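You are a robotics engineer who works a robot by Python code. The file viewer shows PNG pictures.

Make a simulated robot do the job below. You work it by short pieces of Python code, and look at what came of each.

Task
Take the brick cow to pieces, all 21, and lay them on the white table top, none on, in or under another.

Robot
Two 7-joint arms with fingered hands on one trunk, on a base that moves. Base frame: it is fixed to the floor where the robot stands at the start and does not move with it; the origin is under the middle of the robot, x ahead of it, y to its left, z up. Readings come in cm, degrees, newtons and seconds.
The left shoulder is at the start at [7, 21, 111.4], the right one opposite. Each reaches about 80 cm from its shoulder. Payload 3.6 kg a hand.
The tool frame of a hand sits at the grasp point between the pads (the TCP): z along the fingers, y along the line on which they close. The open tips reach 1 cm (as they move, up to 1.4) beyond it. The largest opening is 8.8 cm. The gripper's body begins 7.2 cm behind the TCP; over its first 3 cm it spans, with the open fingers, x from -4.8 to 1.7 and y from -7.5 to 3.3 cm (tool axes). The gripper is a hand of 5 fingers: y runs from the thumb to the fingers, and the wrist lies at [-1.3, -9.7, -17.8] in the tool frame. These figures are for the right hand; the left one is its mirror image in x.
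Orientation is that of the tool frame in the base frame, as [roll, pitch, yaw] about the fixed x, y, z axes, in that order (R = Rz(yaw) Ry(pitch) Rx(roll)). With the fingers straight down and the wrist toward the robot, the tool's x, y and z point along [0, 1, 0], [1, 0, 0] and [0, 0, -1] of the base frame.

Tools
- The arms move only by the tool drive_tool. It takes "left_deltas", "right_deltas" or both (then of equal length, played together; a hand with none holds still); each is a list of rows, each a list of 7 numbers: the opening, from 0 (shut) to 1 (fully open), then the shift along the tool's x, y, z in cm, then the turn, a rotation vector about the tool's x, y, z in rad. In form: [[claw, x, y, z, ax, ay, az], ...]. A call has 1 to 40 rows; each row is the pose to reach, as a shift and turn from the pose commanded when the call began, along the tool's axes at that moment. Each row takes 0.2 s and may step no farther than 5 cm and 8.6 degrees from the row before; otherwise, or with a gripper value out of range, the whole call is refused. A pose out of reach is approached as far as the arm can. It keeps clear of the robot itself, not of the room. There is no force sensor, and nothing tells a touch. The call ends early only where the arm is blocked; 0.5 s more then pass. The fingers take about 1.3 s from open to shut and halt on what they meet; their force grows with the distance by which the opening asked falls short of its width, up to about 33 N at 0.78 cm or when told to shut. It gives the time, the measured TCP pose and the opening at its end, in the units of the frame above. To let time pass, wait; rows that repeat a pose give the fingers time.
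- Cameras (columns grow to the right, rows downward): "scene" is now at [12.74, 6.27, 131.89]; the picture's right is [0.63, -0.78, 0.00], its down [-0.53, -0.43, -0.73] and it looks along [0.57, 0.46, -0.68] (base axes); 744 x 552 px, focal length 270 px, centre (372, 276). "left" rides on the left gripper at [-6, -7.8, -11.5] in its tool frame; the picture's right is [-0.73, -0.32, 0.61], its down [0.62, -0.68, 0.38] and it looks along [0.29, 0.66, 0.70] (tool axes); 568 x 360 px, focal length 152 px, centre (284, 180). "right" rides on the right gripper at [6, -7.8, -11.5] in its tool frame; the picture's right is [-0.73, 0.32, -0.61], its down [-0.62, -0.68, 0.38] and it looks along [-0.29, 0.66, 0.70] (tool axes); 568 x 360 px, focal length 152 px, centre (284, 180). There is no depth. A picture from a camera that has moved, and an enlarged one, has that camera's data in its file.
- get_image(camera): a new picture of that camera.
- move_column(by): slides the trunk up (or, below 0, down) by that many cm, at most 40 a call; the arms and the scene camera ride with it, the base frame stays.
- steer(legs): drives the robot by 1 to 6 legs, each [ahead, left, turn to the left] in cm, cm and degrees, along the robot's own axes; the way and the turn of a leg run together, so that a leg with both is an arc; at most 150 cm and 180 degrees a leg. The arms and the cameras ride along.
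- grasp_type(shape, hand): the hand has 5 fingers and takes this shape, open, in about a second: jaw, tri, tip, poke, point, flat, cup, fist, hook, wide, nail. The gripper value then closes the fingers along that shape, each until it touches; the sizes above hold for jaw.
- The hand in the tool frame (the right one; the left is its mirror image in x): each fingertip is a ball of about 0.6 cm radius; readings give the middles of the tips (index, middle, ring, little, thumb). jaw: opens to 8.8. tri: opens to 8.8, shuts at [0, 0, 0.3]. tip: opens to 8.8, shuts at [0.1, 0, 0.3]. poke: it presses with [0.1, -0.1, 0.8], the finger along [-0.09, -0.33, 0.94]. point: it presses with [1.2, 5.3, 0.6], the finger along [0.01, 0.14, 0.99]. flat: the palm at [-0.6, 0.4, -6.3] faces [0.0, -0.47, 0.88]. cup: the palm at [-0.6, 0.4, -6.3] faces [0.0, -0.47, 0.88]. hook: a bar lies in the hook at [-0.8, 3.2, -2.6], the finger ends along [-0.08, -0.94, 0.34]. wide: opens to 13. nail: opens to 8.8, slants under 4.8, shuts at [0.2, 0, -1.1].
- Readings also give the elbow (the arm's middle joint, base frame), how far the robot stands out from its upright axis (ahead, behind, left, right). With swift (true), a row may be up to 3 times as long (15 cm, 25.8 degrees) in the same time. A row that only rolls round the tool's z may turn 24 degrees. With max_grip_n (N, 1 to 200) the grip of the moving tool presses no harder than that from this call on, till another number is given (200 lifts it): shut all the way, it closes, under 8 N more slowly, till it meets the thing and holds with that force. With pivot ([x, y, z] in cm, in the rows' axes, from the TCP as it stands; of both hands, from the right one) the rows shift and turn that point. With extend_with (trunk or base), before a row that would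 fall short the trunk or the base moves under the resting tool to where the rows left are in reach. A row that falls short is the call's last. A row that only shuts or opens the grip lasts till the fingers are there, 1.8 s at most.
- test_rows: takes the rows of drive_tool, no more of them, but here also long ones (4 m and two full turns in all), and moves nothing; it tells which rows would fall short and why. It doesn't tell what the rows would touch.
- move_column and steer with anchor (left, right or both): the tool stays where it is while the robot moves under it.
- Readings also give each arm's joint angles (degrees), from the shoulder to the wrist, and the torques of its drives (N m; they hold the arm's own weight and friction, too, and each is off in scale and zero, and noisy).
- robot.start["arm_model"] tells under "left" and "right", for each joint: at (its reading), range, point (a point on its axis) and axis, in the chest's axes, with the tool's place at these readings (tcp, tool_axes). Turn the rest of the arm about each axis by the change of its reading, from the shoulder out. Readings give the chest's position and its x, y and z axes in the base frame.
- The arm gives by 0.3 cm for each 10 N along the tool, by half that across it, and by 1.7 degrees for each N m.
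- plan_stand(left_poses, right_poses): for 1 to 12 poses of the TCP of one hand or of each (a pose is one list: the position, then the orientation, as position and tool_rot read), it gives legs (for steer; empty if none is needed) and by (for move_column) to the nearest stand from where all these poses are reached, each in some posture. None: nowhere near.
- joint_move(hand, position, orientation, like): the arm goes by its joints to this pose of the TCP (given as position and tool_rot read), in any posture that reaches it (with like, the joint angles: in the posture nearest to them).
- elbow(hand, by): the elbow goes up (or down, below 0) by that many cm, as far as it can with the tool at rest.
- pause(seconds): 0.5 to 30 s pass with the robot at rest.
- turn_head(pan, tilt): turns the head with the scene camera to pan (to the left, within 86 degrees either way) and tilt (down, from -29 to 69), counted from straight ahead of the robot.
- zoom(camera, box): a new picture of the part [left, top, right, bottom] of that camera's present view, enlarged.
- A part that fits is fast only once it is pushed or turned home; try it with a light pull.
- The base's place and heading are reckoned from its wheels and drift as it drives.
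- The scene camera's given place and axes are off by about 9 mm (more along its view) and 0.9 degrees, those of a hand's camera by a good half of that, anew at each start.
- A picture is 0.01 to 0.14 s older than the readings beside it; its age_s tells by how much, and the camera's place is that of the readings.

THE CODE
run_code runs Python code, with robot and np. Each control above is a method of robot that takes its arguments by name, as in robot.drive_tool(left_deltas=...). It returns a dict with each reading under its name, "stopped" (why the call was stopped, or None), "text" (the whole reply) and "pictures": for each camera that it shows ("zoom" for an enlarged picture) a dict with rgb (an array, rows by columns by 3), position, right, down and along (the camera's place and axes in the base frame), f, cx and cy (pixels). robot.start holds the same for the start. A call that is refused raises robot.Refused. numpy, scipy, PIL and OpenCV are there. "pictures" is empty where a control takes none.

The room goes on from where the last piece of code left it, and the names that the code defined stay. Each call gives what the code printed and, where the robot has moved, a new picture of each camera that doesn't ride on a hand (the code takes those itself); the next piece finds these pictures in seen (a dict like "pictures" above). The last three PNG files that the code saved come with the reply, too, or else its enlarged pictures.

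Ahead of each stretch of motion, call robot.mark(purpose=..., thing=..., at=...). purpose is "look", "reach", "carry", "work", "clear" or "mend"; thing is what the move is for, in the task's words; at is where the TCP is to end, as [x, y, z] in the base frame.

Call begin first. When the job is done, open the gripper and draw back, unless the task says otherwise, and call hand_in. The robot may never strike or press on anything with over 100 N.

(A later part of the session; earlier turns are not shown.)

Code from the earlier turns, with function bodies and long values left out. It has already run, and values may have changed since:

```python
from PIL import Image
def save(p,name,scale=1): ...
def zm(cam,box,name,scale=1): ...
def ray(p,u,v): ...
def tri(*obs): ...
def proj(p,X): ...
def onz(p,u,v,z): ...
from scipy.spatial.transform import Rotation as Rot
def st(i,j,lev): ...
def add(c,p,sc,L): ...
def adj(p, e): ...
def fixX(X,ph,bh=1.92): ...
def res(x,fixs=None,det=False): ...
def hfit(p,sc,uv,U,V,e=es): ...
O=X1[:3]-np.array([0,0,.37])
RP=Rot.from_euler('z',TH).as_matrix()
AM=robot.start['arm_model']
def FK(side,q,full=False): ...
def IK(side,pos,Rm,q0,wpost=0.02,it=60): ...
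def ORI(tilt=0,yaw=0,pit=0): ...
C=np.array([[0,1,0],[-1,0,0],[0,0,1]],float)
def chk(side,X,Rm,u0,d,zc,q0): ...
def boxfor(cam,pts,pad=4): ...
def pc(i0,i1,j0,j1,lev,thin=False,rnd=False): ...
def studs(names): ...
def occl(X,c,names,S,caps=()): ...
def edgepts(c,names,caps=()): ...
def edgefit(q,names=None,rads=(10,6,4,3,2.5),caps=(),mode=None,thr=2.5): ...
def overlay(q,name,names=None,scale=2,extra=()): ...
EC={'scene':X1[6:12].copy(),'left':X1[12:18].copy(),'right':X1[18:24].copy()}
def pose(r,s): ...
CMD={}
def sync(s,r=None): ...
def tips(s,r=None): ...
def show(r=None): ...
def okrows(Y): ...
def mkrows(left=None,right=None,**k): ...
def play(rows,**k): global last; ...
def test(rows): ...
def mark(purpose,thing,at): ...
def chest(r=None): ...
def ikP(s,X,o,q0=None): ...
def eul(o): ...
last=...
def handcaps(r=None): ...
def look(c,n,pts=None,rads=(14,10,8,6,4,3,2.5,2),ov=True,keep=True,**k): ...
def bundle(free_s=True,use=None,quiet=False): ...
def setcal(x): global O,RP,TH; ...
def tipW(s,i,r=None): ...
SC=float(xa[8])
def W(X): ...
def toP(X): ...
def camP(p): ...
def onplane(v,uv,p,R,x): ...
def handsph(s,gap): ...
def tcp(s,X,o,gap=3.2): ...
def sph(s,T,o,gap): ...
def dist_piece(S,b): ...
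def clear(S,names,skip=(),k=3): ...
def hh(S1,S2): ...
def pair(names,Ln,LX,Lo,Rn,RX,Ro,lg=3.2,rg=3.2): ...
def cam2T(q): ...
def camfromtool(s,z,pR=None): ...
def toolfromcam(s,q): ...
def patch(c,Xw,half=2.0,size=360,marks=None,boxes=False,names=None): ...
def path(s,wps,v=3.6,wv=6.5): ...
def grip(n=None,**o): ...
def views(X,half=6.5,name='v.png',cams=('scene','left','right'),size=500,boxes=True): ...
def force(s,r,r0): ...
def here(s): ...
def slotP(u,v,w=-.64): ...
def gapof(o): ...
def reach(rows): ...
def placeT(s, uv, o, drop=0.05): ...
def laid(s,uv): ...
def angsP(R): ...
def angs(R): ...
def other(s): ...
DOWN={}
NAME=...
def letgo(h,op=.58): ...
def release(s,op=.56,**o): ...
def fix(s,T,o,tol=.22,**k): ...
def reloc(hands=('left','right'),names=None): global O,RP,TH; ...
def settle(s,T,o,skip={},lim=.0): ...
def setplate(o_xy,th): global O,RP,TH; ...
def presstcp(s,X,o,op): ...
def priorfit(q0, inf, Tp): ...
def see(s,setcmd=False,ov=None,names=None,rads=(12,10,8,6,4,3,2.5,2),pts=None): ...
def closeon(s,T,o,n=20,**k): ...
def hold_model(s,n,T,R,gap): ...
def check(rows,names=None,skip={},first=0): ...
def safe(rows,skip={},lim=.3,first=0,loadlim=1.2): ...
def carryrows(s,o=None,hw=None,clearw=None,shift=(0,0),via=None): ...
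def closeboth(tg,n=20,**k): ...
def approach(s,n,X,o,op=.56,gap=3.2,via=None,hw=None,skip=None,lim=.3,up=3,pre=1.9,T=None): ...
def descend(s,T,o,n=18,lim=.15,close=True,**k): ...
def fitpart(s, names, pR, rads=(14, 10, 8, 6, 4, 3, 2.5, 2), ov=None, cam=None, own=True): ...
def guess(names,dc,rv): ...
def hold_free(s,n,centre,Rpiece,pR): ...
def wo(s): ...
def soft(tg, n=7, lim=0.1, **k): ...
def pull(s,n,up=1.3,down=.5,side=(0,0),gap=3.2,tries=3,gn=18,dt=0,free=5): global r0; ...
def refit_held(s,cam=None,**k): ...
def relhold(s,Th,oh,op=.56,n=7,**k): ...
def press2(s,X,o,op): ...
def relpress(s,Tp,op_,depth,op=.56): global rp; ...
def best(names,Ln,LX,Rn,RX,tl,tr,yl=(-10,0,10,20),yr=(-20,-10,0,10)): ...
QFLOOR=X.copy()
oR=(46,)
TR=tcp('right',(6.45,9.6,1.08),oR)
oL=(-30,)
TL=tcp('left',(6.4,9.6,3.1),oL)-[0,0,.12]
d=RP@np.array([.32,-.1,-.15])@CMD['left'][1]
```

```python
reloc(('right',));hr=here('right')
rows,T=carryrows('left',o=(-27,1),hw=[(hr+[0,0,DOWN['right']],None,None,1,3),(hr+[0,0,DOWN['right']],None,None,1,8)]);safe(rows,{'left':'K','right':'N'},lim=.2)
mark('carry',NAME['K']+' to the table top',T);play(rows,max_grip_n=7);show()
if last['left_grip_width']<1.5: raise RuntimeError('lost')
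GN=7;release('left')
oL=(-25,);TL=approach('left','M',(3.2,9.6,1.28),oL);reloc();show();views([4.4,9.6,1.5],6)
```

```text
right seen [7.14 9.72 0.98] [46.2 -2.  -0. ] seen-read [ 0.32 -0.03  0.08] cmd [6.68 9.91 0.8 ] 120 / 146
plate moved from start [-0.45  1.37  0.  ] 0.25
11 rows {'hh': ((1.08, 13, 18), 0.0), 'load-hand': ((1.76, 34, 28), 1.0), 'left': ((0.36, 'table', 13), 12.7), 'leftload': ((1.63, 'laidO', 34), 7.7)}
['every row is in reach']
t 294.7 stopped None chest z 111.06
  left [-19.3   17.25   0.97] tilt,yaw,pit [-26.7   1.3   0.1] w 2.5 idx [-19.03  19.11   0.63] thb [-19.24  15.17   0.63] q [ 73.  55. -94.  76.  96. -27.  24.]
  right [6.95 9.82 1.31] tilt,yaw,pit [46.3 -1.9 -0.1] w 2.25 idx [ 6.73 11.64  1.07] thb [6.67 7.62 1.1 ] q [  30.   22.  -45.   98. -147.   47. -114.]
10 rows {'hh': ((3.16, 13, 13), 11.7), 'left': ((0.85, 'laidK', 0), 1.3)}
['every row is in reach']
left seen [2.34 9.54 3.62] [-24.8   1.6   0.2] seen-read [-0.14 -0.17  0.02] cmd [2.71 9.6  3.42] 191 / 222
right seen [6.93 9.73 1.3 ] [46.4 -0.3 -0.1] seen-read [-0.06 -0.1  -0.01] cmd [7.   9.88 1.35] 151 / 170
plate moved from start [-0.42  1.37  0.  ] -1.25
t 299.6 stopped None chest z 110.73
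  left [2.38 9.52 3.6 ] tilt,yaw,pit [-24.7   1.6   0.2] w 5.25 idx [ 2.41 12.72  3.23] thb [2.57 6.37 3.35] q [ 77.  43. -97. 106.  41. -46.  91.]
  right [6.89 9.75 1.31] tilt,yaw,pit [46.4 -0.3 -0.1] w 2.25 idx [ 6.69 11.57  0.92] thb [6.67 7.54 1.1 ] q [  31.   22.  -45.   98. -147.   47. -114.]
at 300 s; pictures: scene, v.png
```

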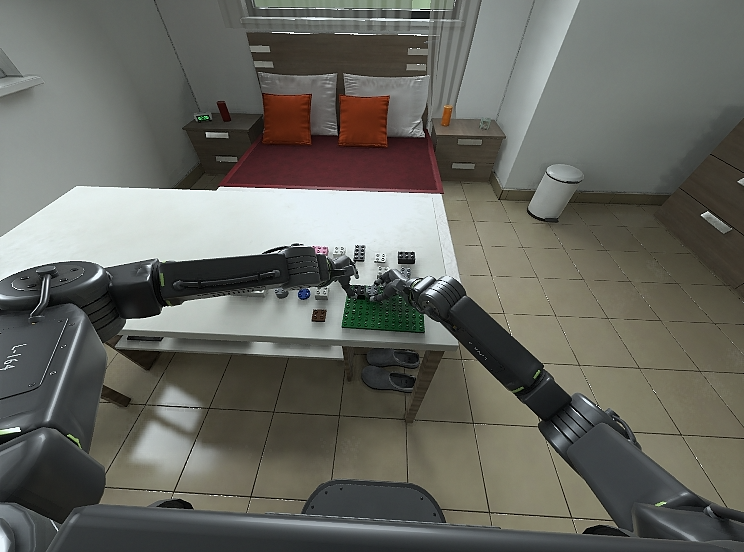

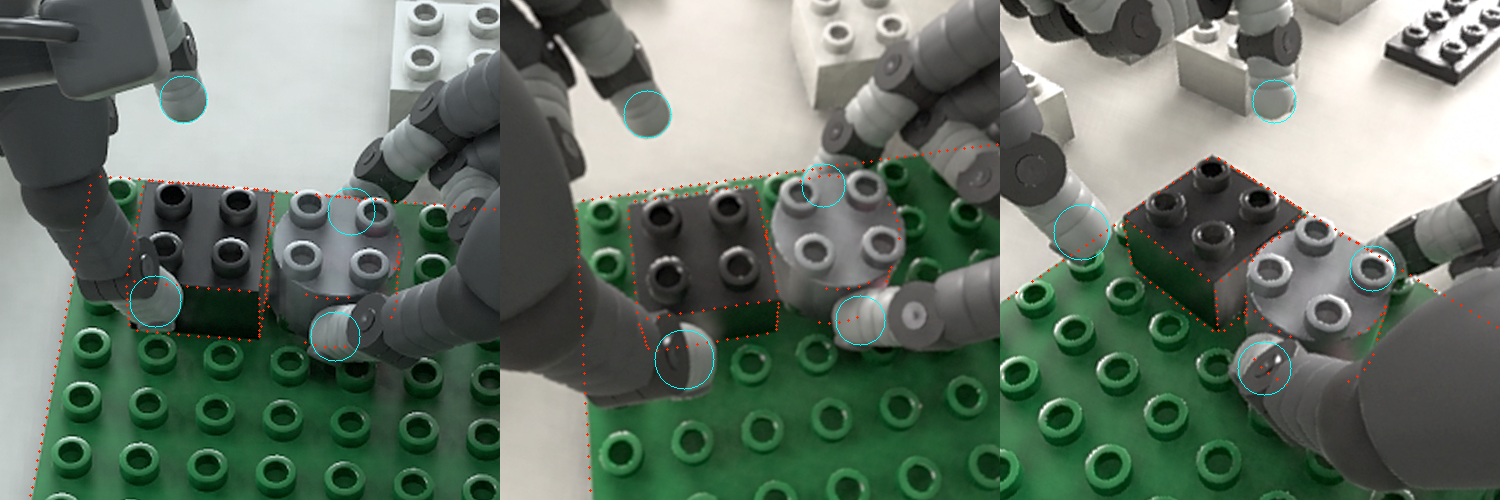

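```python
TL=tcp('left',(3.5,9.6,1.25),oL)-[0,0,.12]
soft({'left':(TL,oL)},lim=.05);show()
pull('left','M',up=1.3,down=.6,dt=-4,gn=17);print(last['left_fingertips']);views([4.4,9.6,2],5)
```

```text
left seen [2.33 9.54 3.62] [-24.8   1.6   0.2] seen-read [-0.05  0.02  0.02] cmd [2.61 9.41 3.42] 200 / 222
3 rows {'left': ((0.23, 'stud', 0), 4.7), 'hh': ((1.97, 0, 0), 4.7)}
t 302.5 stopped None chest z 110.73
  left [3.4  9.63 1.45] tilt,yaw,pit [-25.2   0.3   0. ] w 2.49 idx [ 3.46 11.47  1.09] thb [3.48 7.54 1.24] q [ 74.  41. -97. 103.  39. -44.  91.]
  right [6.86 9.7  1.24] tilt,yaw,pit [46.4 -0.3 -0.2] w 2.23 idx [ 6.5  11.4   0.93] thb [6.64 7.42 1.07] q [  31.   22.  -45.   98. -147.   47. -114.]
pull 0 F [-0.11  1.5   0.2 ] holder [-0.7  -2.58 -6.94] lag [0.07 0.01 0.07] w 2.03
t 304.5 stopped None chest z 110.93
  left [3.26 9.59 2.72] tilt,yaw,pit [-28.8   0.2   0.1] w 2.03 idx [ 3.44 11.3   2.43] thb [3.41 7.52 2.47] q [ 74.  43. -95. 104.  41. -41.  91.]
  right [7.09 9.77 0.98] tilt,yaw,pit [46.3 -0.4  0. ] w 2.14 idx [ 6.64 11.55  0.88] thb [6.78 7.77 1.03] q [  31.   23.  -45.   97. -147.   46. -115.]
[[-0.02, 1.7, 0.34], [0.69, -0.21, -4.89], [2.04, -0.38, -5.36], [3.02, -0.35, -5.91], [-0.01, -2.06, 0.28]]
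at 304 s; pictures: scene, v.png
```

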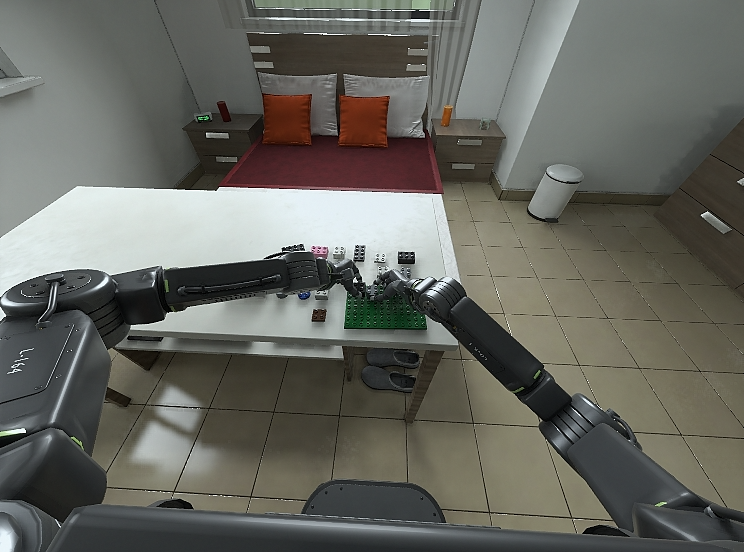

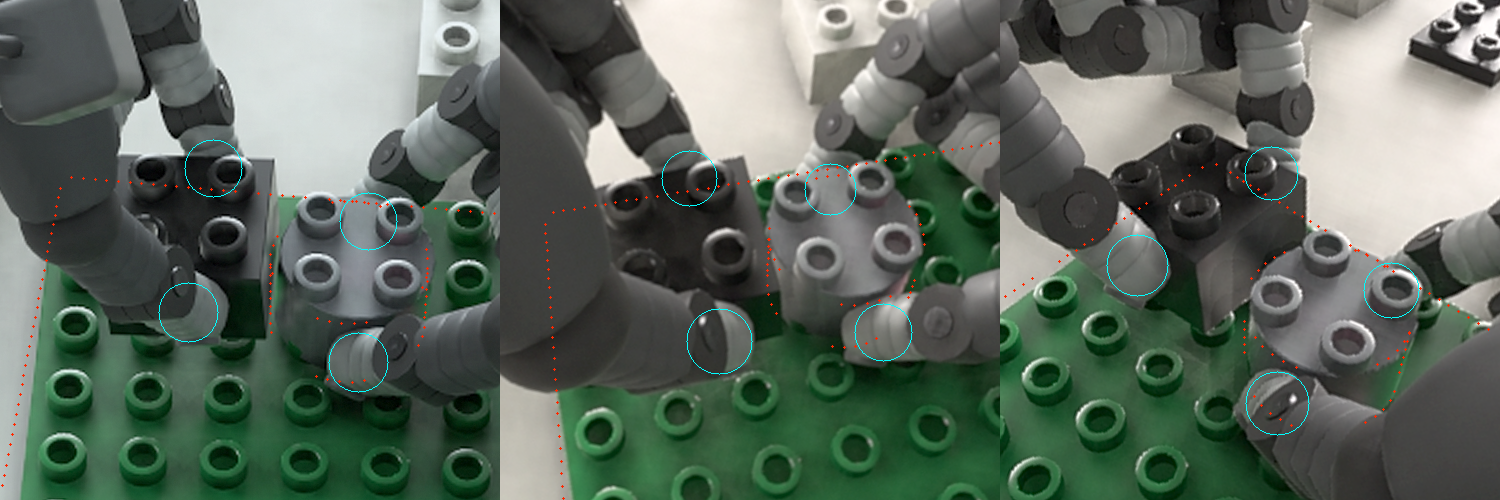

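```python
reloc(('right',))
oR=(44,);TR=press2('right',(9.6,8.0,.68),oR,.57);hr=here('right')
rows,T=carryrows('left',o=(-25,1),shift=(-.3,0),hw=letgo('right',.57)+[(hr+[2.6,0,1.9],None,None,1.2),(TR+[0,0,.9],oR,None,1.)]);safe(rows,{'left':'M','right':'N'},lim=.2)
mark('carry',NAME['M']+' to the table top',T);play(rows,max_grip_n=10);show()
reloc(('right',));relpress('left',TR,oR,.5)
oL=(-22,);TL=approach('left','N',(6.4,9.6,1.25),oL);reloc();show();views([7,9.6,1.5],6)
```

```text
right seen [7.03 9.62 0.99] [46.4 -4.  -0. ] seen-read [-0.06 -0.15  0.01] cmd [6.89 9.81 0.75] 91 / 115
plate moved from start [-0.2   1.68  0.  ] 2.35
9 rows {'hh': ((2.44, 13, 13), 0.0), 'left': ((0.53, 'table', 13), 10.7), 'load-hand': ((2.29, 60, 13), 1.0), 'leftload': ((2.04, 'stud', 68), 2.0), 'right': ((0.61, 'stud', 13), 5.7)}
['every row is in reach']
t 306.8 stopped None chest z 111.25
  left [-11.65   3.64   1.09] tilt,yaw,pit [-25.3   0.9  -0.4] w 2.36 idx [-11.51   5.35   0.77] thb [-11.44   1.43   0.98] q [ 71.  69. -99. 118.  37. -34.  86.]
  right [9.94 7.82 1.53] tilt,yaw,pit [44.1  0.1  0.1] w 4.94 idx [ 9.7  10.86  1.19] thb [9.81 4.67 1.38] q [  31.   30.  -46.  102. -140.   46. -120.]
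right seen [10.23  7.72  1.64] [44.2  2.   0.1] seen-read [ 0.29 -0.11  0.11] cmd [9.84 8.05 1.83] 161 / 240
plate moved from start [-0.52  1.8   0.  ] 0.39
right seen [10.25  7.71  1.62] [44.3  2.   0.2] seen-read [ 0.02 -0.01  0.09] cmd [10.13  7.94  1.83] 169 / 242
press [-3.69  1.44 -8.9 ]
8 rows {'hh': ((3.46, 0, 3), 9.7), 'left': ((0.94, 'laidM', 13), 1.3)}
['every row is in reach']
left seen [6.15 9.74 3.53] [-22.3  -0.1   0.1] seen-read [ 0.19  0.23 -0.03] cmd [5.97 9.6  3.4 ] 144 / 160
right seen [9.89 8.29 0.99] [44.2 -0.2 -0.3] seen-read [0.07 0.21 0.08] cmd [9.84 8.05 0.43] 199 / 214
plate moved from start [-0.64  1.58  0.  ] 0.47
t 310.4 stopped None chest z 111.05
  left [6.09 9.73 3.55] tilt,yaw,pit [-22.3  -0.1   0.1] w 5.16 idx [ 6.2  12.8   3.09] thb [6.19 6.47 3.3 ] q [ 77.  36. -97. 103.  40. -51.  93.]
  right [9.95 8.29 0.9 ] tilt,yaw,pit [44.2 -0.2 -0.3] w 4.9 idx [ 9.8  11.42  0.75] thb [9.72 5.22 0.7 ] q [  30.   28.  -46.  101. -143.   47. -117.]
at 310 s; pictures: scene, v.png
```

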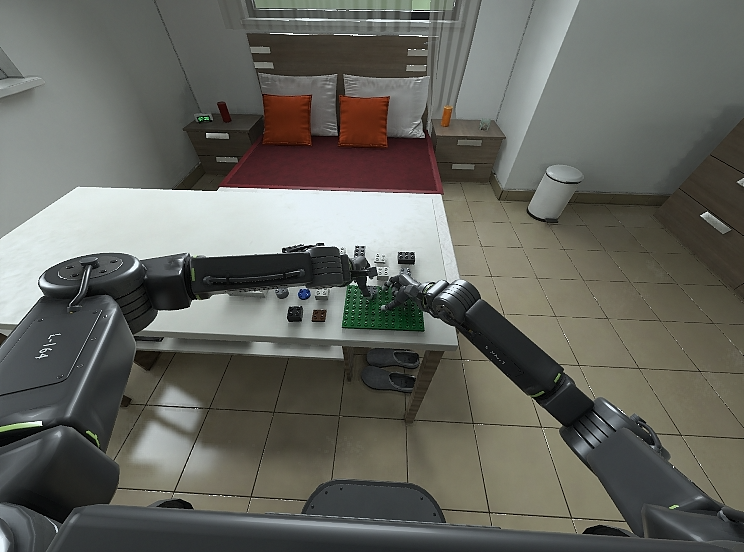

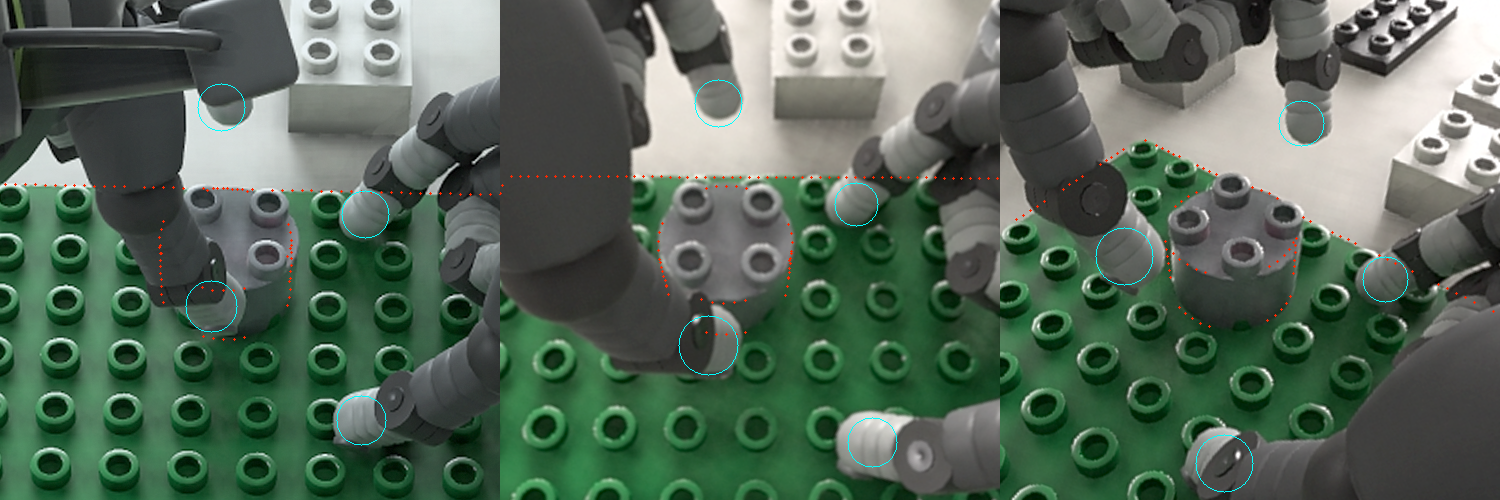

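```python
TL=tcp('left',(6.45,9.6,1.2),oL)-[0,0,.12]
soft({'left':(TL,oL)},lim=.0);show();views([6.4,9.6,1.2],3.5)
```

```text
left seen [6.12 9.73 3.51] [-22.4  -0.1   0.1] seen-read [ 0.03  0.   -0.04] cmd [6.1  9.82 3.4 ] 141 / 158
3 rows {'left': ((0.27, 'stud', 0), 4.7), 'hh': ((2.4, 13, 13), 4.7)}
t 313.0 stopped None chest z 111.05
  left [6.25 9.72 1.42] tilt,yaw,pit [-21.8  -0.1   0.1] w 2.68 idx [ 6.41 11.59  1.15] thb [6.31 7.54 1.16] q [ 75.  35. -97. 101.  37. -50.  94.]
  right [9.99 8.31 0.94] tilt,yaw,pit [44.3 -0.3 -0.1] w 5.28 idx [ 9.77 11.48  0.66] thb [9.7  5.06 0.69] q [  30.   28.  -46.  101. -143.   47. -117.]
at 313 s; pictures: scene, v.png
```

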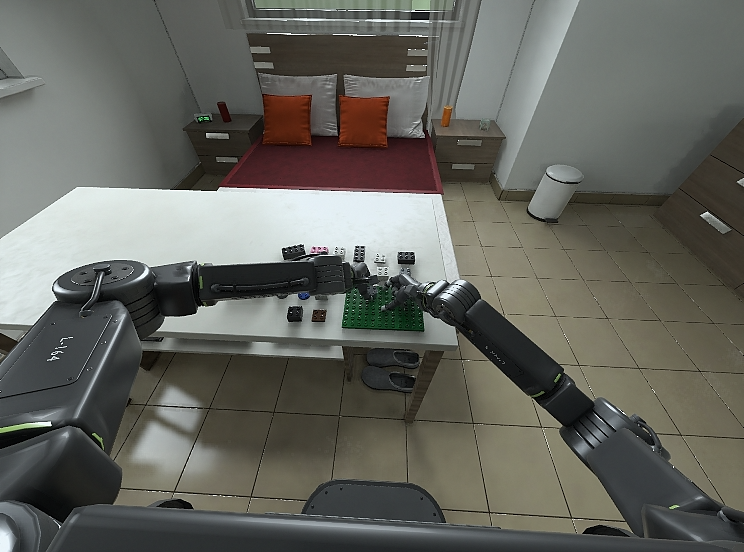

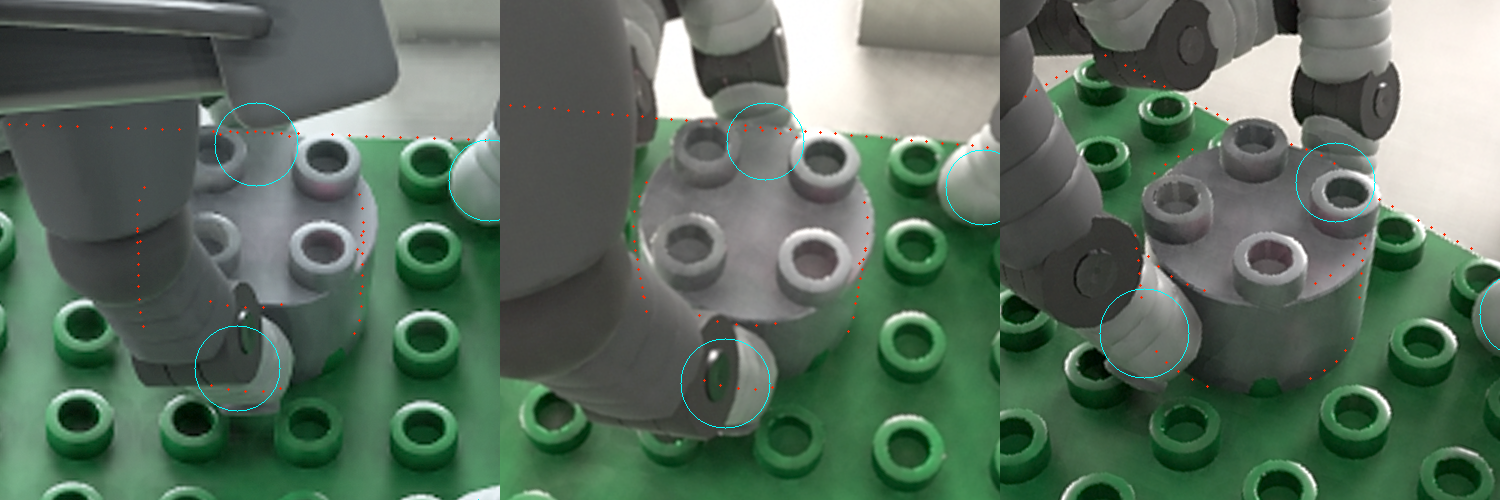

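```python
pull('left','N',up=1.2,down=.4,gn=16);print(last['left_fingertips']);views([6.4,9.6,2],4)
```

```text
pull 0 F [ 1.19  2.41 -0.52] holder [-1.85  0.55 -5.01] lag [-0.12 -0.17  0.  ] w 2.18
t 315.8 stopped None chest z 111.04
  left [6.42 9.77 2.65] tilt,yaw,pit [-21.6  -0.   -0. ] w 2.18 idx [ 6.65 11.57  2.29] thb [6.49 7.73 2.4 ] q [ 76.  35. -97. 102.  39. -51.  93.]
  right [10.02  8.35  0.68] tilt,yaw,pit [44.2 -0.3  0.2] w 3.95 idx [ 9.68 10.69  0.64] thb [9.59 5.56 0.64] q [  30.   28.  -46.  101. -143.   46. -117.]
[[-0.08, 1.79, 0.41], [0.67, -0.21, -4.87], [2.1, -0.36, -5.58], [3.12, -0.57, -5.86], [0.03, -2.03, 0.25]]
at 316 s; pictures: scene, v.png
```

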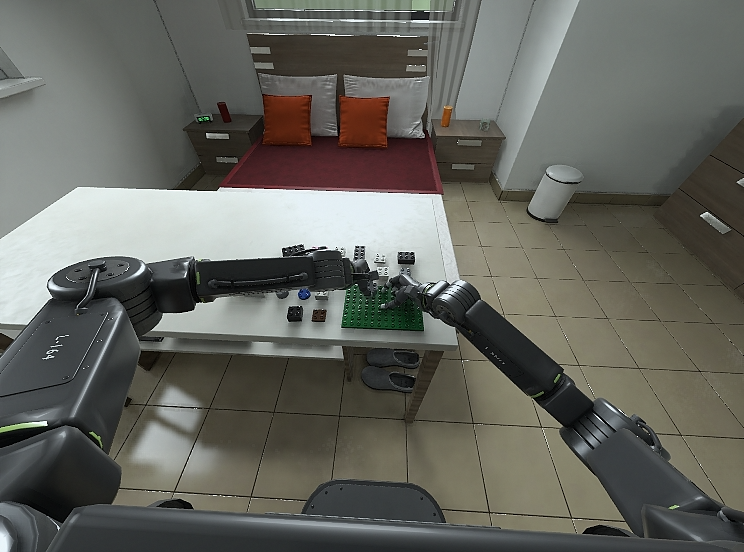

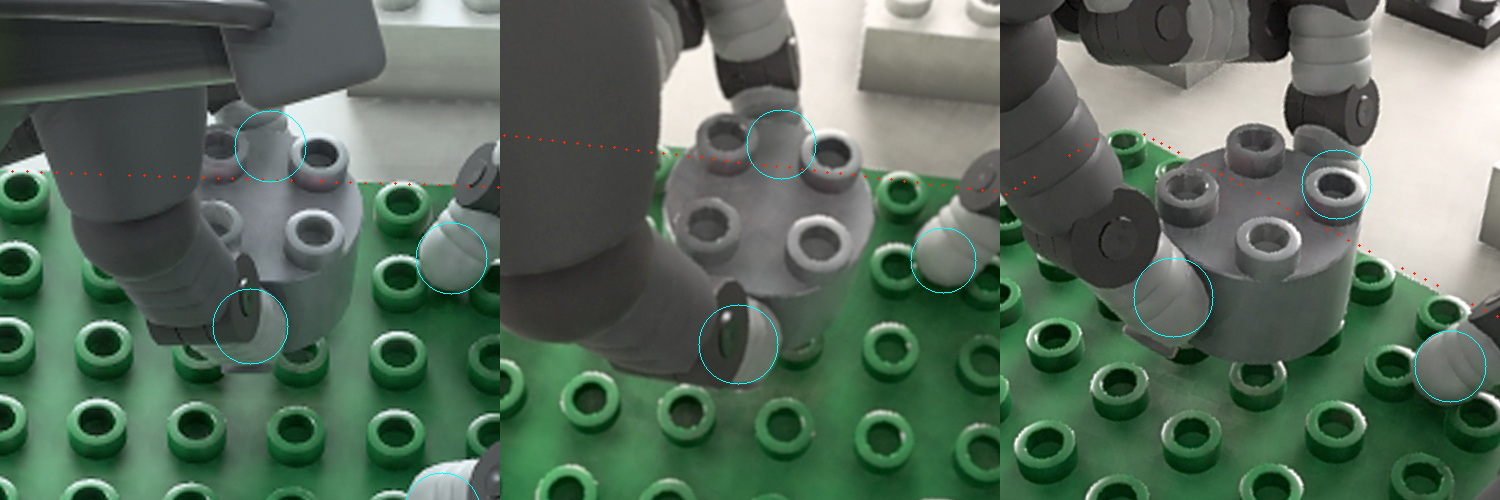

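```python
hr=here('right')
rows,T=carryrows('left',o=(-21,0),clearw=2,hw=[(hr+[0,0,1.3],None,None,1,4),(hr+[2,-1,5],None,None,2),((22,-4,14),(35,-10),None,3)]);safe(rows,{'left':'N','right':'U'},lim=.25,first=4)
mark('carry',NAME['N']+' to the table top',T);play(rows,max_grip_n=7);show()
if last['left_grip_width']<1.5: raise RuntimeError('lost')
release('left')
Image.fromarray(np.hstack([patch('scene',W(T),6,500,marks=[])[0],patch('left',W(T),6,500,marks=[])[0]])).save('v.png')
robot.mark(purpose='look',thing='fallen brown round stool foot',at=[float(v) for v in QFLOOR])
last=robot.turn_head(pan=-72,tilt=60)
```

```text
14 rows {'left': ((0.51, 'table', 13), 15.7), 'leftload': ((1.46, 'laidK', 34), 10.0), 'hh': ((8.5, 0, 0), 4.0), 'load-hand': ((7.05, 34, 0), 4.0), 'right': ((0.39, 'stud', 13), 5.0)}
['right hand would fall short: row 14 (row 14: joint 4 at its end (1 is at the shoulder); short by 0.4 cm and 0.0 degrees; the last pose is in reach with the trunk moved by 5.0 cm; with extend_with the robot looks for a place from which the rows are in reach)']
Traceback (most recent call last):
  File "code100", line 2, in <module>
    rows,T=carryrows('left',o=(-21,0),clearw=2,hw=[(hr+[0,0,1.3],None,None,1,4),(hr+[2,-1,5],None,None,2),((22,-4,14),(35,-10),None,3)]);safe(rows,{'left':'N','right':'U'},lim=.25,first=4)
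                                                                                                                                         ~~~~^^^^^^^^^^^^^^^^^^^^^^^^^^^^^^^^^^^^^^^^^^^^^^^
  File "code45", line 35, in safe
    if not ok: raise RuntimeError('not safe')
               ^^^^^^^^^^^^^^^^^^^^^^^^^^^^^^
RuntimeError: not safe
at 316 s; pictures: scene
```

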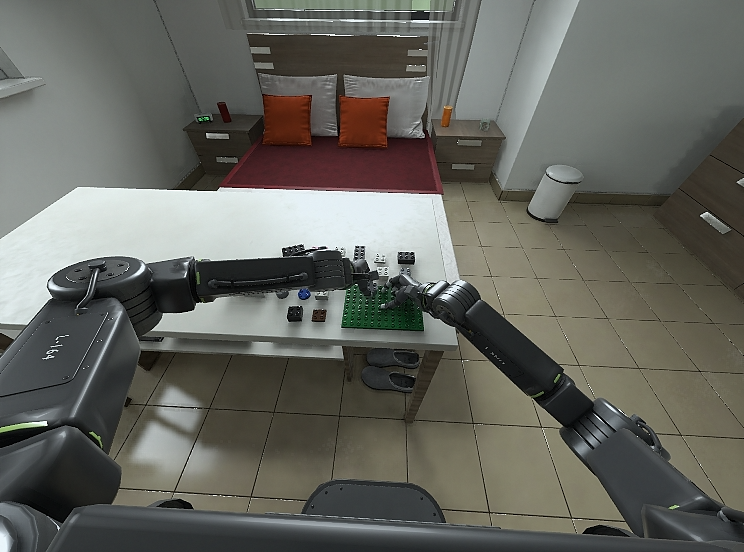

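```python
rows,T=carryrows('left',o=(-21,0),clearw=2.5,hw=[(hr+[0,0,1.3],None,None,1,4),(hr+[2,0,5],None,None,2),((26,6,9),(38,0),None,3)]);safe(rows,{'left':'N','right':'U'},lim=.25,first=4)
mark('carry',NAME['N']+' to the table top',T);play(rows,max_grip_n=7);show()
if last['left_grip_width']<1.5: raise RuntimeError('lost')
release('left')
Image.fromarray(np.hstack([patch('scene',W(T),6,500,marks=[])[0],patch('left',W(T),6,500,marks=[])[0]])).save('v.png')
robot.mark(purpose='look',thing='fallen brown round stool foot',at=[float(v) for v in QFLOOR])
last=robot.turn_head(pan=-72,tilt=60)
```

```text
14 rows {'left': ((0.51, 'table', 13), 15.7), 'leftload': ((1.54, 'laidK', 34), 10.3), 'hh': ((8.04, 0, 2), 4.0), 'load-hand': ((6.65, 34, 0), 4.0), 'right': ((0.35, 'stud', 13), 5.3)}
['every row is in reach']
t 319.8 stopped None chest z 110.81
  left [-24.44  17.27   0.75] tilt,yaw,pit [-20.6   0.2   0. ] w 2.42 idx [-24.22  19.07   0.39] thb [-24.42  15.06   0.53] q [ 75.  57. -94.  71. 100. -30.  14.]
  right [25.93  6.28  9.07] tilt,yaw,pit [38.  -0.5 -0.2] w 5.0 idx [25.78  9.4   8.75] thb [25.67  3.15  8.81] q [  30.   55.  -34.  115. -119.   52. -126.]
at 323 s; pictures: scene, v.png
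```

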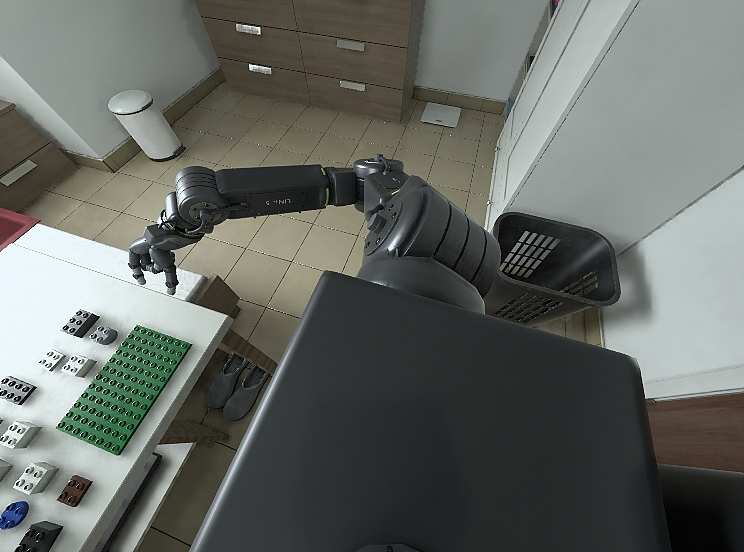

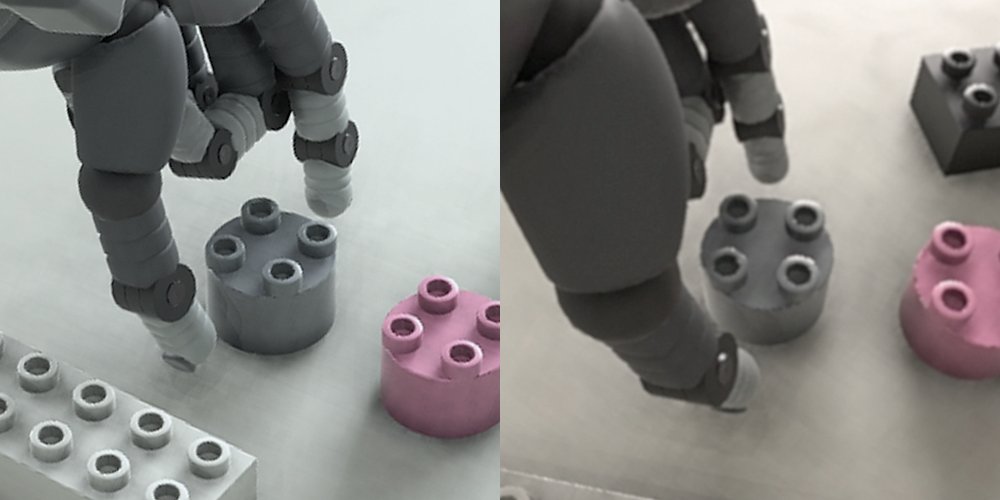

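```python
ps=adj(robot.get_image(camera='scene')['pictures']['scene'],EC['scene']);print(last['robot x, y, heading'],last['stands out'],last['trunk travel left (down, up)'])
def toR(X,r=None):
    x,y,h=(last if r is None else r)['robot x, y, heading'];return (np.asarray(X,float)-[x,y,0])@Rot.from_euler('z',h,degrees=True).as_matrix()
def fromR(X,r=None):
    x,y,h=(last if r is None else r)['robot x, y, heading'];return np.array([x,y,0])+Rot.from_euler('z',h,degrees=True).as_matrix()@np.asarray(X,float)
print('Q',toR(QFLOOR),proj(ps,QFLOOR),'cam',toR(ps['position']))
for n,uv in dict(ward1=(487,222),ward2=(506,115),wall=(603,345),wall2=(598,308),dresser=(403,122),bin=(168,160),bed=(240,305),leg=(276,368)).items(): print(n,toR(onz(ps,*uv,0)))
for h in(45,55,65): print('basket rim',h,[toR(onz(ps,*uv,h))[:2] for uv in((500,213),(606,235),(618,303),(495,280))])
print('table corner',toR(slotP(26,-1.5)@RP.T*SC+O),toR(slotP(-40,-1.5)@RP.T*SC+O))
_=zm('scene',[300,170,640,420],'f4',1.5)
```

```text
[9.34, 7.84, 21.1] [67.3, 26.7, 51.5, 53.0] [-64.6, 29.4]
Q [  7.84 -60.2    1.  ] [[400.98 316.71]] cam [  7.76  -6.36 130.94]
ward1 [ -28.26 -139.74    0.  ]
ward2 [ -31.98 -268.27    0.  ]
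wall [-90.75 -76.88   0.  ]
wall2 [-90.35 -97.48   0.  ]
dresser [  49.96 -229.47    0.  ]
bin [ 202.33 -126.79    0.  ]
bed [ 89.94 -40.97   0.  ]
leg [ 56.96 -18.04   0.  ]
basket rim 45 [array([ -20.7, -100.8]), array([ -63. , -102.1]), array([-63.58, -70.41]), array([-21.44, -66.46])]
basket rim 55 [array([-17.39, -89.81]), array([-54.76, -90.96]), array([-55.28, -62.96]), array([-18.04, -59.47])]
basket rim 65 [array([-14.08, -78.82]), array([-46.53, -79.82]), array([-46.98, -55.51]), array([-14.64, -52.47])]
table corner [ 42.36 -17.25  78.1 ] [42.65 48.32 78.1 ]
f4 {'position': [18.92, 3.77, 128.73], 'right': [-0.7758, -0.631, 0.0026], 'down': [-0.5476, 0.6711, -0.4997], 'along': [0.3136, -0.3891, -0.8662], 'f': 590.9, 'cx': 157.6, 'cy': 234.4, 'age_s': 0.016, 'rgb': (552, 744, 3)}
at 323 s; pictures: f4.png
```

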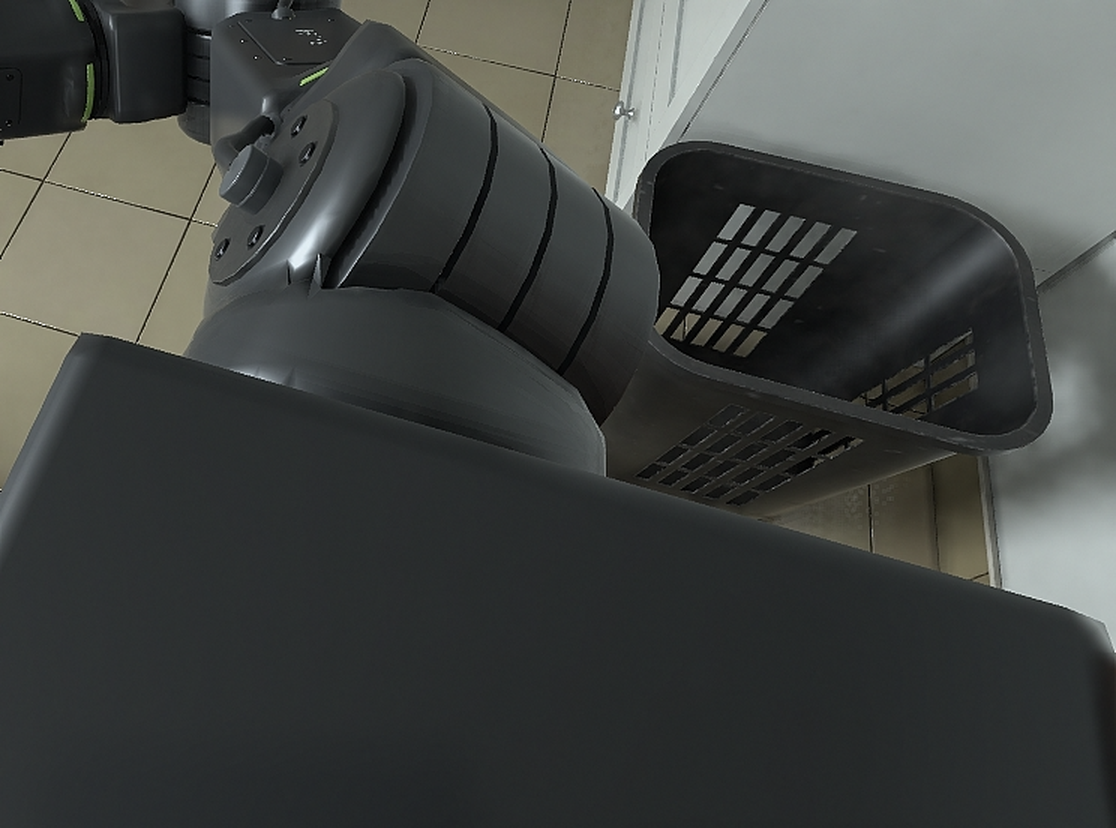

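```python
def RB(X): return toP(fromR(X))
hl=here('left');hr=here('right')
rows=mkrows(left=[(hl+[0,0,3.5],None,None,1.6),(RB((48,38,92)),(-20,8),None),(RB((24,46,92)),(-15,35),None)],
            right=[(RB((44,-32,89)),(32,-18),None),(RB((30,-50,85)),(22,-48),None),(RB((15,-57,80)),(10,-72),None)])
safe(rows,{'left':''},lim=.25)
for s,X,o in(('left',(24,46,92),(-15,35)),('right',(15,-57,80),(10,-72)),('right',(8,-60,66),(0,-80))):
    q,e,mg,el=ikP(s,RB(X),o);print(s,q.round(0),round(e,2),round(mg),el)
```

```text
16 rows {'right': ((0.93, 'table', 0), 17.7), 'hh': ((46.78, 84, 0), 0.0), 'left': ((0.73, 'laidN', 13), 1.3)}
['every row is in reach']
left [ 65. 144. -89. 142.  73. -28.  52.] 0.0 2 [-13.94  41.39   9.92]
right [  80.  142. -119.  129. -153.   40.  -84.] 0.0 5 [-15.64 -42.18   2.58]
right [  14.  100. -105.  111. -164.   48.   -2.] 15.7 0 [  5.42 -51.91   2.39]
at 323 s; pictures: scene
```

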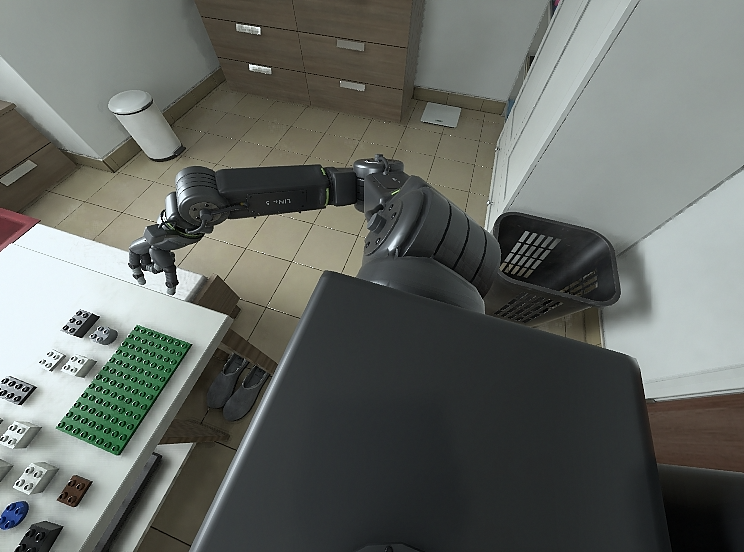

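```python
for s in('left','right'):
    p=camfromtool(s,robot.get_image(camera=s)['pictures'][s]);print(s,proj(p,QFLOOR),(QFLOOR-p['position'])@p['along'])
rs=np.random.RandomState(1);rg=np.array(AM['right']['range'])
def sols(s,pos,Rm,n=14):
    out=[]
    for k in range(n):
        q,e,mg,el=IK(s,pos,Rm,rs.uniform(rg[:,0]*.7,rg[:,1]*.7),it=45)
        if e<.05 and not any(np.abs(q-o[0]).max()<15 for o in out): out.append((q,mg,el))
    return sorted(out,key=lambda o:-o[1])
for o in((0,0),(0,-45),(0,-90),(0,-135),(40,-45),(-40,-45),(40,-90),(-40,-90),(-40,0),(40,0)):
    S=sols('right',np.array([8,-60,1.9-46.4]),C@ORI(*o));print(o,[(q.round(0).tolist(),round(mg),el.round(0).tolist()) for q,mg,el in S[:3]])
```

```text
left [[841.1 372.3]] 34.50192443887814
right [[374.31 569.25]] 40.324269984550014
(0, 0) [([-17.0, 95.0, -91.0, 82.0, 81.0, 56.0, 15.0], 25, [7.0, -52.0, -0.0]), ([-48.0, 22.0, 63.0, 82.0, -91.0, 65.0, 106.0], 16, [-13.0, -35.0, -19.0]), ([-46.0, 21.0, 65.0, 82.0, 86.0, -67.0, -74.0], 14, [-12.0, -35.0, -20.0])]
(0, -45) [([-8.0, 99.0, -95.0, 100.0, 126.0, 48.0, 11.0], 33, [7.0, -52.0, 2.0]), ([-35.0, 5.0, 72.0, 100.0, 50.0, -58.0, -26.0], 23, [-10.0, -27.0, -25.0]), ([-25.0, 99.0, -81.0, 100.0, -53.0, -50.0, -167.0], 5, [8.0, -52.0, 1.0])]
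(0, -90) [([-34.0, 4.0, 62.0, 109.0, 8.0, -64.0, 41.0], 17, [-9.0, -26.0, -26.0]), ([32.0, 3.0, 117.0, 109.0, -8.0, -64.0, -38.0], 17, [22.0, -25.0, -27.0]), ([-6.0, -5.0, 85.0, 109.0, 1.0, -67.0, 6.0], 14, [4.0, -21.0, -31.0])]
(0, -135) [([-15.0, 100.0, -64.0, 104.0, -127.0, 48.0, -5.0], 33, [9.0, -52.0, 2.0]), ([39.0, 3.0, 110.0, 104.0, -51.0, -56.0, 23.0], 25, [25.0, -25.0, -24.0]), ([64.0, 17.0, 131.0, 104.0, -53.0, -31.0, -4.0], 16, [32.0, -32.0, -14.0])]
(40, -45) [([-41.0, 21.0, 69.0, 65.0, 103.0, -68.0, -40.0], 13, [-11.0, -35.0, -22.0]), ([-56.0, 29.0, 49.0, 65.0, -47.0, 53.0, 131.0], 10, [-14.0, -38.0, -16.0]), ([-28.0, 81.0, -85.0, 65.0, 89.0, 76.0, 73.0], 5, [3.0, -51.0, -7.0])]
(-40, -45) [([-33.0, -3.0, 55.0, 111.0, -11.0, -48.0, -6.0], 20, [-8.0, -22.0, -27.0]), ([22.0, -11.0, 108.0, 111.0, 9.0, -46.0, -89.0], 12, [18.0, -18.0, -29.0]), ([16.0, 93.0, -102.0, 111.0, -2.0, -70.0, 120.0], 11, [7.0, -52.0, -2.0])]
(40, -90) [([-25.0, -5.0, 84.0, 96.0, 62.0, -48.0, 4.0], 18, [-6.0, -21.0, -28.0]), ([-25.0, 87.0, -85.0, 96.0, 133.0, 72.0, 64.0], 9, [5.0, -52.0, -4.0]), ([-22.0, 87.0, -87.0, 96.0, -46.0, -72.0, -116.0], 9, [5.0, -52.0, -4.0])]
(-40, -90) [([31.0, -5.0, 100.0, 99.0, -64.0, -45.0, -10.0], 18, [22.0, -22.0, -27.0]), ([12.0, -5.0, 80.0, 99.0, -54.0, -63.0, 3.0], 18, [13.0, -21.0, -30.0]), ([68.0, 16.0, 137.0, 99.0, -32.0, -5.0, -82.0], 10, [33.0, -31.0, -13.0])]
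(-40, 0) [([-31.0, -5.0, 75.0, 102.0, 65.0, -48.0, -103.0], 18, [-8.0, -21.0, -27.0]), ([-31.0, -5.0, 76.0, 102.0, -115.0, 48.0, 77.0], 18, [-8.0, -21.0, -27.0]), ([-12.0, 92.0, -94.0, 102.0, -52.0, -71.0, 128.0], 10, [6.0, -52.0, -2.0])]
(40, 0) []
at 323 s; pictures: none, as the robot has not moved
```

```python
hl=here('left');hr=here('right')
rows=mkrows(left=[(hl+[0,0,3.5],None,None,1.6),(RB((58,29,90)),(-20,0),None),(RB((50,20,95)),(-15,0),None)],
            right=[(RB((42,-30,92)),(28,-3),None),(RB((26,-44,95)),(15,-5),None)])
safe(rows,{'left':''},lim=.25)
robot.mark(purpose='clear',thing='arms clear of the table',at=[float(v) for v in fromR((50,20,95))]);play(rows);show()
print(toR(last['left_elbow']),toR(last['right_elbow']),last['stands out'])
```

```text
11 rows {'right': ((8.78, 'table', 0), 0.0), 'hh': ((46.74, 84, 0), 0.0), 'left': ((0.75, 'laidN', 13), 1.7)}
['every row is in reach']
t 326.3 stopped None chest z 111.0
  left [-10.56   4.54  16.45] tilt,yaw,pit [-15.    0.1  -0.2] w 5.24 idx [-10.35   7.64  16.08] thb [-10.49   1.3   16.17] q [ 98.  67. -98. 123.  66. -58.  70.]
  right [ 53.18 -19.69  16.47] tilt,yaw,pit [15.2 -5.3 -0.2] w 5.03 idx [ 53.42 -16.58  16.11] thb [ 52.78 -22.8   16.15] q [ 120.  137.  -98.  133.  -86.   76. -172.]
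[ 21.42  48.15 112.8 ] [-10.88 -44.07 100.49] [54.7, 26.7, 54.7, 53.1]
at 326 s; pictures: scene
```

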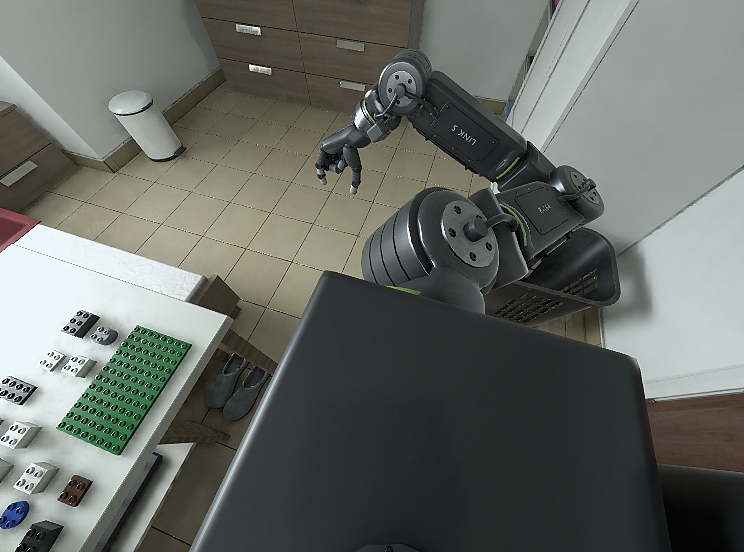

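```python
p=robot.get_image(camera='right')['pictures']['right'];save(p,'right.png',2);pc_=camfromtool('right',p);uv=proj(pc_,QFLOOR)[0];print(uv)
```

```text
[228.67 325.77]
at 326 s; pictures: right.png
```

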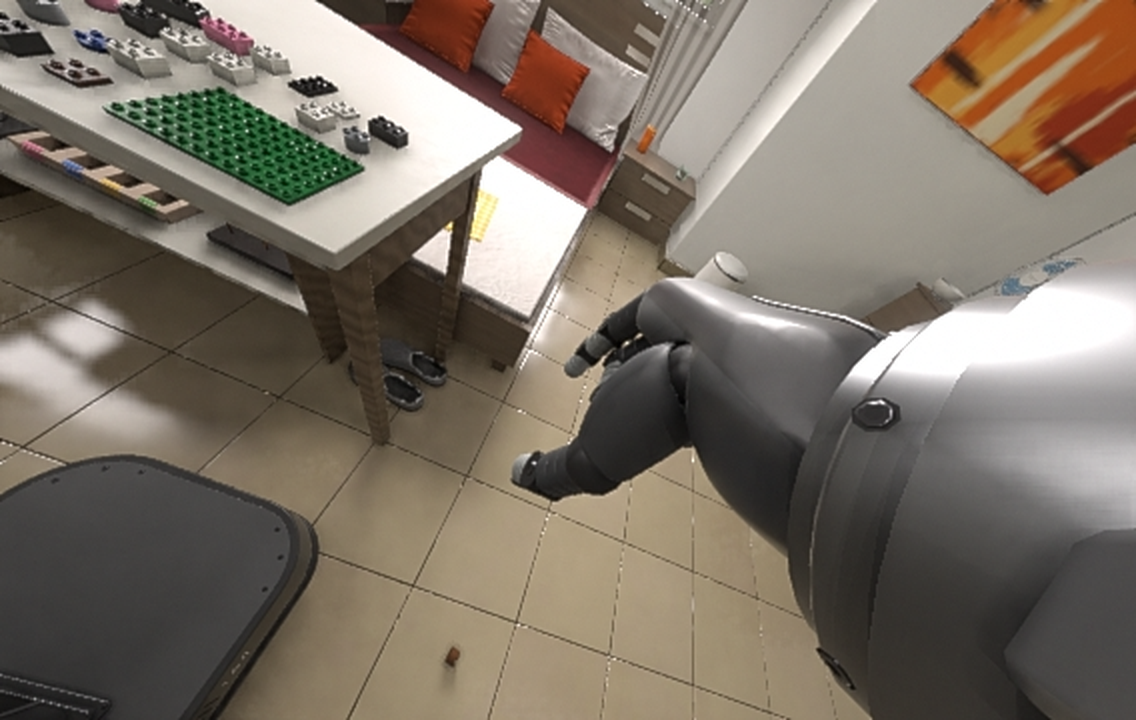

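```python
z=robot.zoom(camera='right',box=[212,318,242,338])['pictures']['zoom'];save(z,'q1.png',1.5);Q1=camfromtool('right',z)
QFLOOR=onz(pc_,453/2,657/2,1.6);print(QFLOOR,toR(QFLOOR));print(Q1['f'],Q1['cx'],Q1['cy'])
print('table leg',toR(onz(pc_,380/2,443/2,0)))
```

```text
[ 37.09 -45.28   1.6 ] [  6.77 -59.55   1.6 ]
2440.5 1196.0 -2188.0
table leg [ 45.93 -15.05   0.  ]
at 326 s; pictures: q1.png
```

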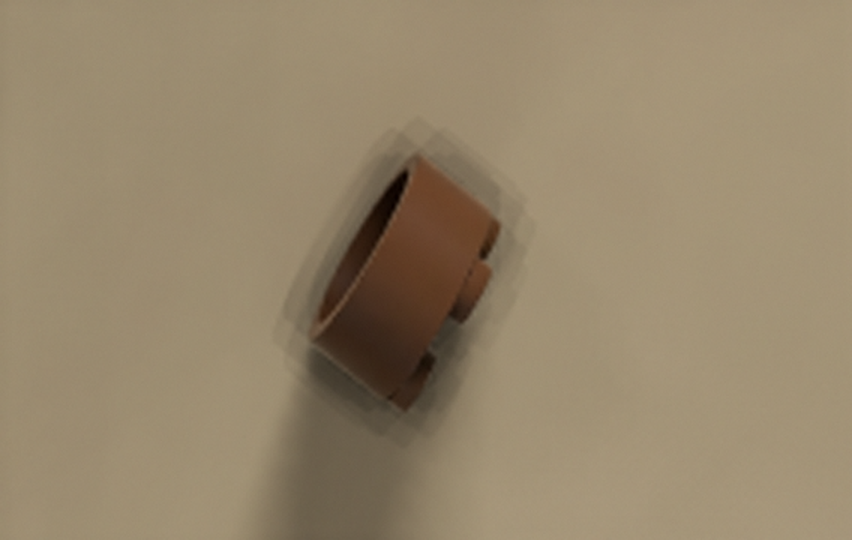

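```python
c4=np.array([onz(Q1,a/1.5,b/1.5,1.59) for a,b in((418,153),(311,339),(500,222),(392,400))]);QC=c4.mean(0);QA=(c4[2]+c4[3]-c4[0]-c4[1])/2
print(toR(QC),np.linalg.norm(QA),np.linalg.norm(c4[0]-c4[1]));dia=c4[0]+c4[2]-c4[1]-c4[3];QA=np.array([dia[1],-dia[0],0]);QA/=np.linalg.norm(QA)
aR=toR(QC+QA)-toR(QC);print('studs point (robot frame, deg)',np.degrees(np.arctan2(aR[1],aR[0])),'check',(c4[2]-c4[0])@QA)
def inS(X,st): return (np.array(X,float)-[st[0],st[1],0])@Rot.from_euler('z',st[2],degrees=True).as_matrix()
for st in((-16,-5,-75),(-10,-5,-60),(-14,-8,-50),(-5,-8,-90)):
    print(st,'Q',inS(toR(QC),st),'basket',inS([-15,-53,0],st)[:2],inS([-60,-53,0],st)[:2],'table corner',inS([42.4,-17.3,0],st)[:2],'axis',np.degrees(np.arctan2(aR[1],aR[0]))-st[2])
```

```text
[  6.81 -59.36   1.59] 2.1230070154878424 3.080188203632723
studs point (robot frame, deg) -105.02475289233861 check 2.2020434748984954
(-16, -5, -75) Q [58.41  7.96  1.59] basket [ 46.62 -11.46] [ 34.98 -54.92] table corner [27.   53.23] axis -30.02475289233861
(-10, -5, -60) Q [ 55.48 -12.62   1.59] basket [ 39.07 -28.33] [ 16.57 -67.3 ] table corner [36.85 39.23] axis -45.02475289233861
(-14, -8, -50) Q [ 52.72 -17.07   1.59] basket [ 33.83 -29.69] [  4.9  -64.16] table corner [43.38 37.23] axis -55.02475289233861
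(-5, -8, -90) Q [51.36 11.81  1.59] basket [ 45. -10.] [ 45. -55.] table corner [ 9.3 47.4] axis -15.024752892338611
at 326 s; pictures: none, as the robot has not moved
```

```python
HOME=last;SC_OLD=ps
def arc(dx,dy,deg):
    th=np.radians(deg);V=np.array([[np.sin(th)/th,-(1-np.cos(th))/th],[(1-np.cos(th))/th,np.sin(th)/th]]);a,l=np.linalg.solve(V,[dx,dy]);return [float(a),float(l),float(deg)]
robot.mark(purpose='mend',thing='fetch the fallen brown round stool foot',at=[float(v) for v in QC])
print(arc(-18,-4,-75));last=robot.steer(legs=[arc(-18,-4,-75)]);print(last['stopped'])
last=robot.turn_head(pan=0,tilt=58);print(last['robot x, y, heading'],last['stands out'],toR(QC))
```

```text
[-12.735268336845072, -15.192808498703183, -75.0]
None
[-6.24, -2.39, -54.8] [54.7, 26.7, 54.7, 53.1] [59.85 10.77  1.59]
at 332 s; pictures: scene
```

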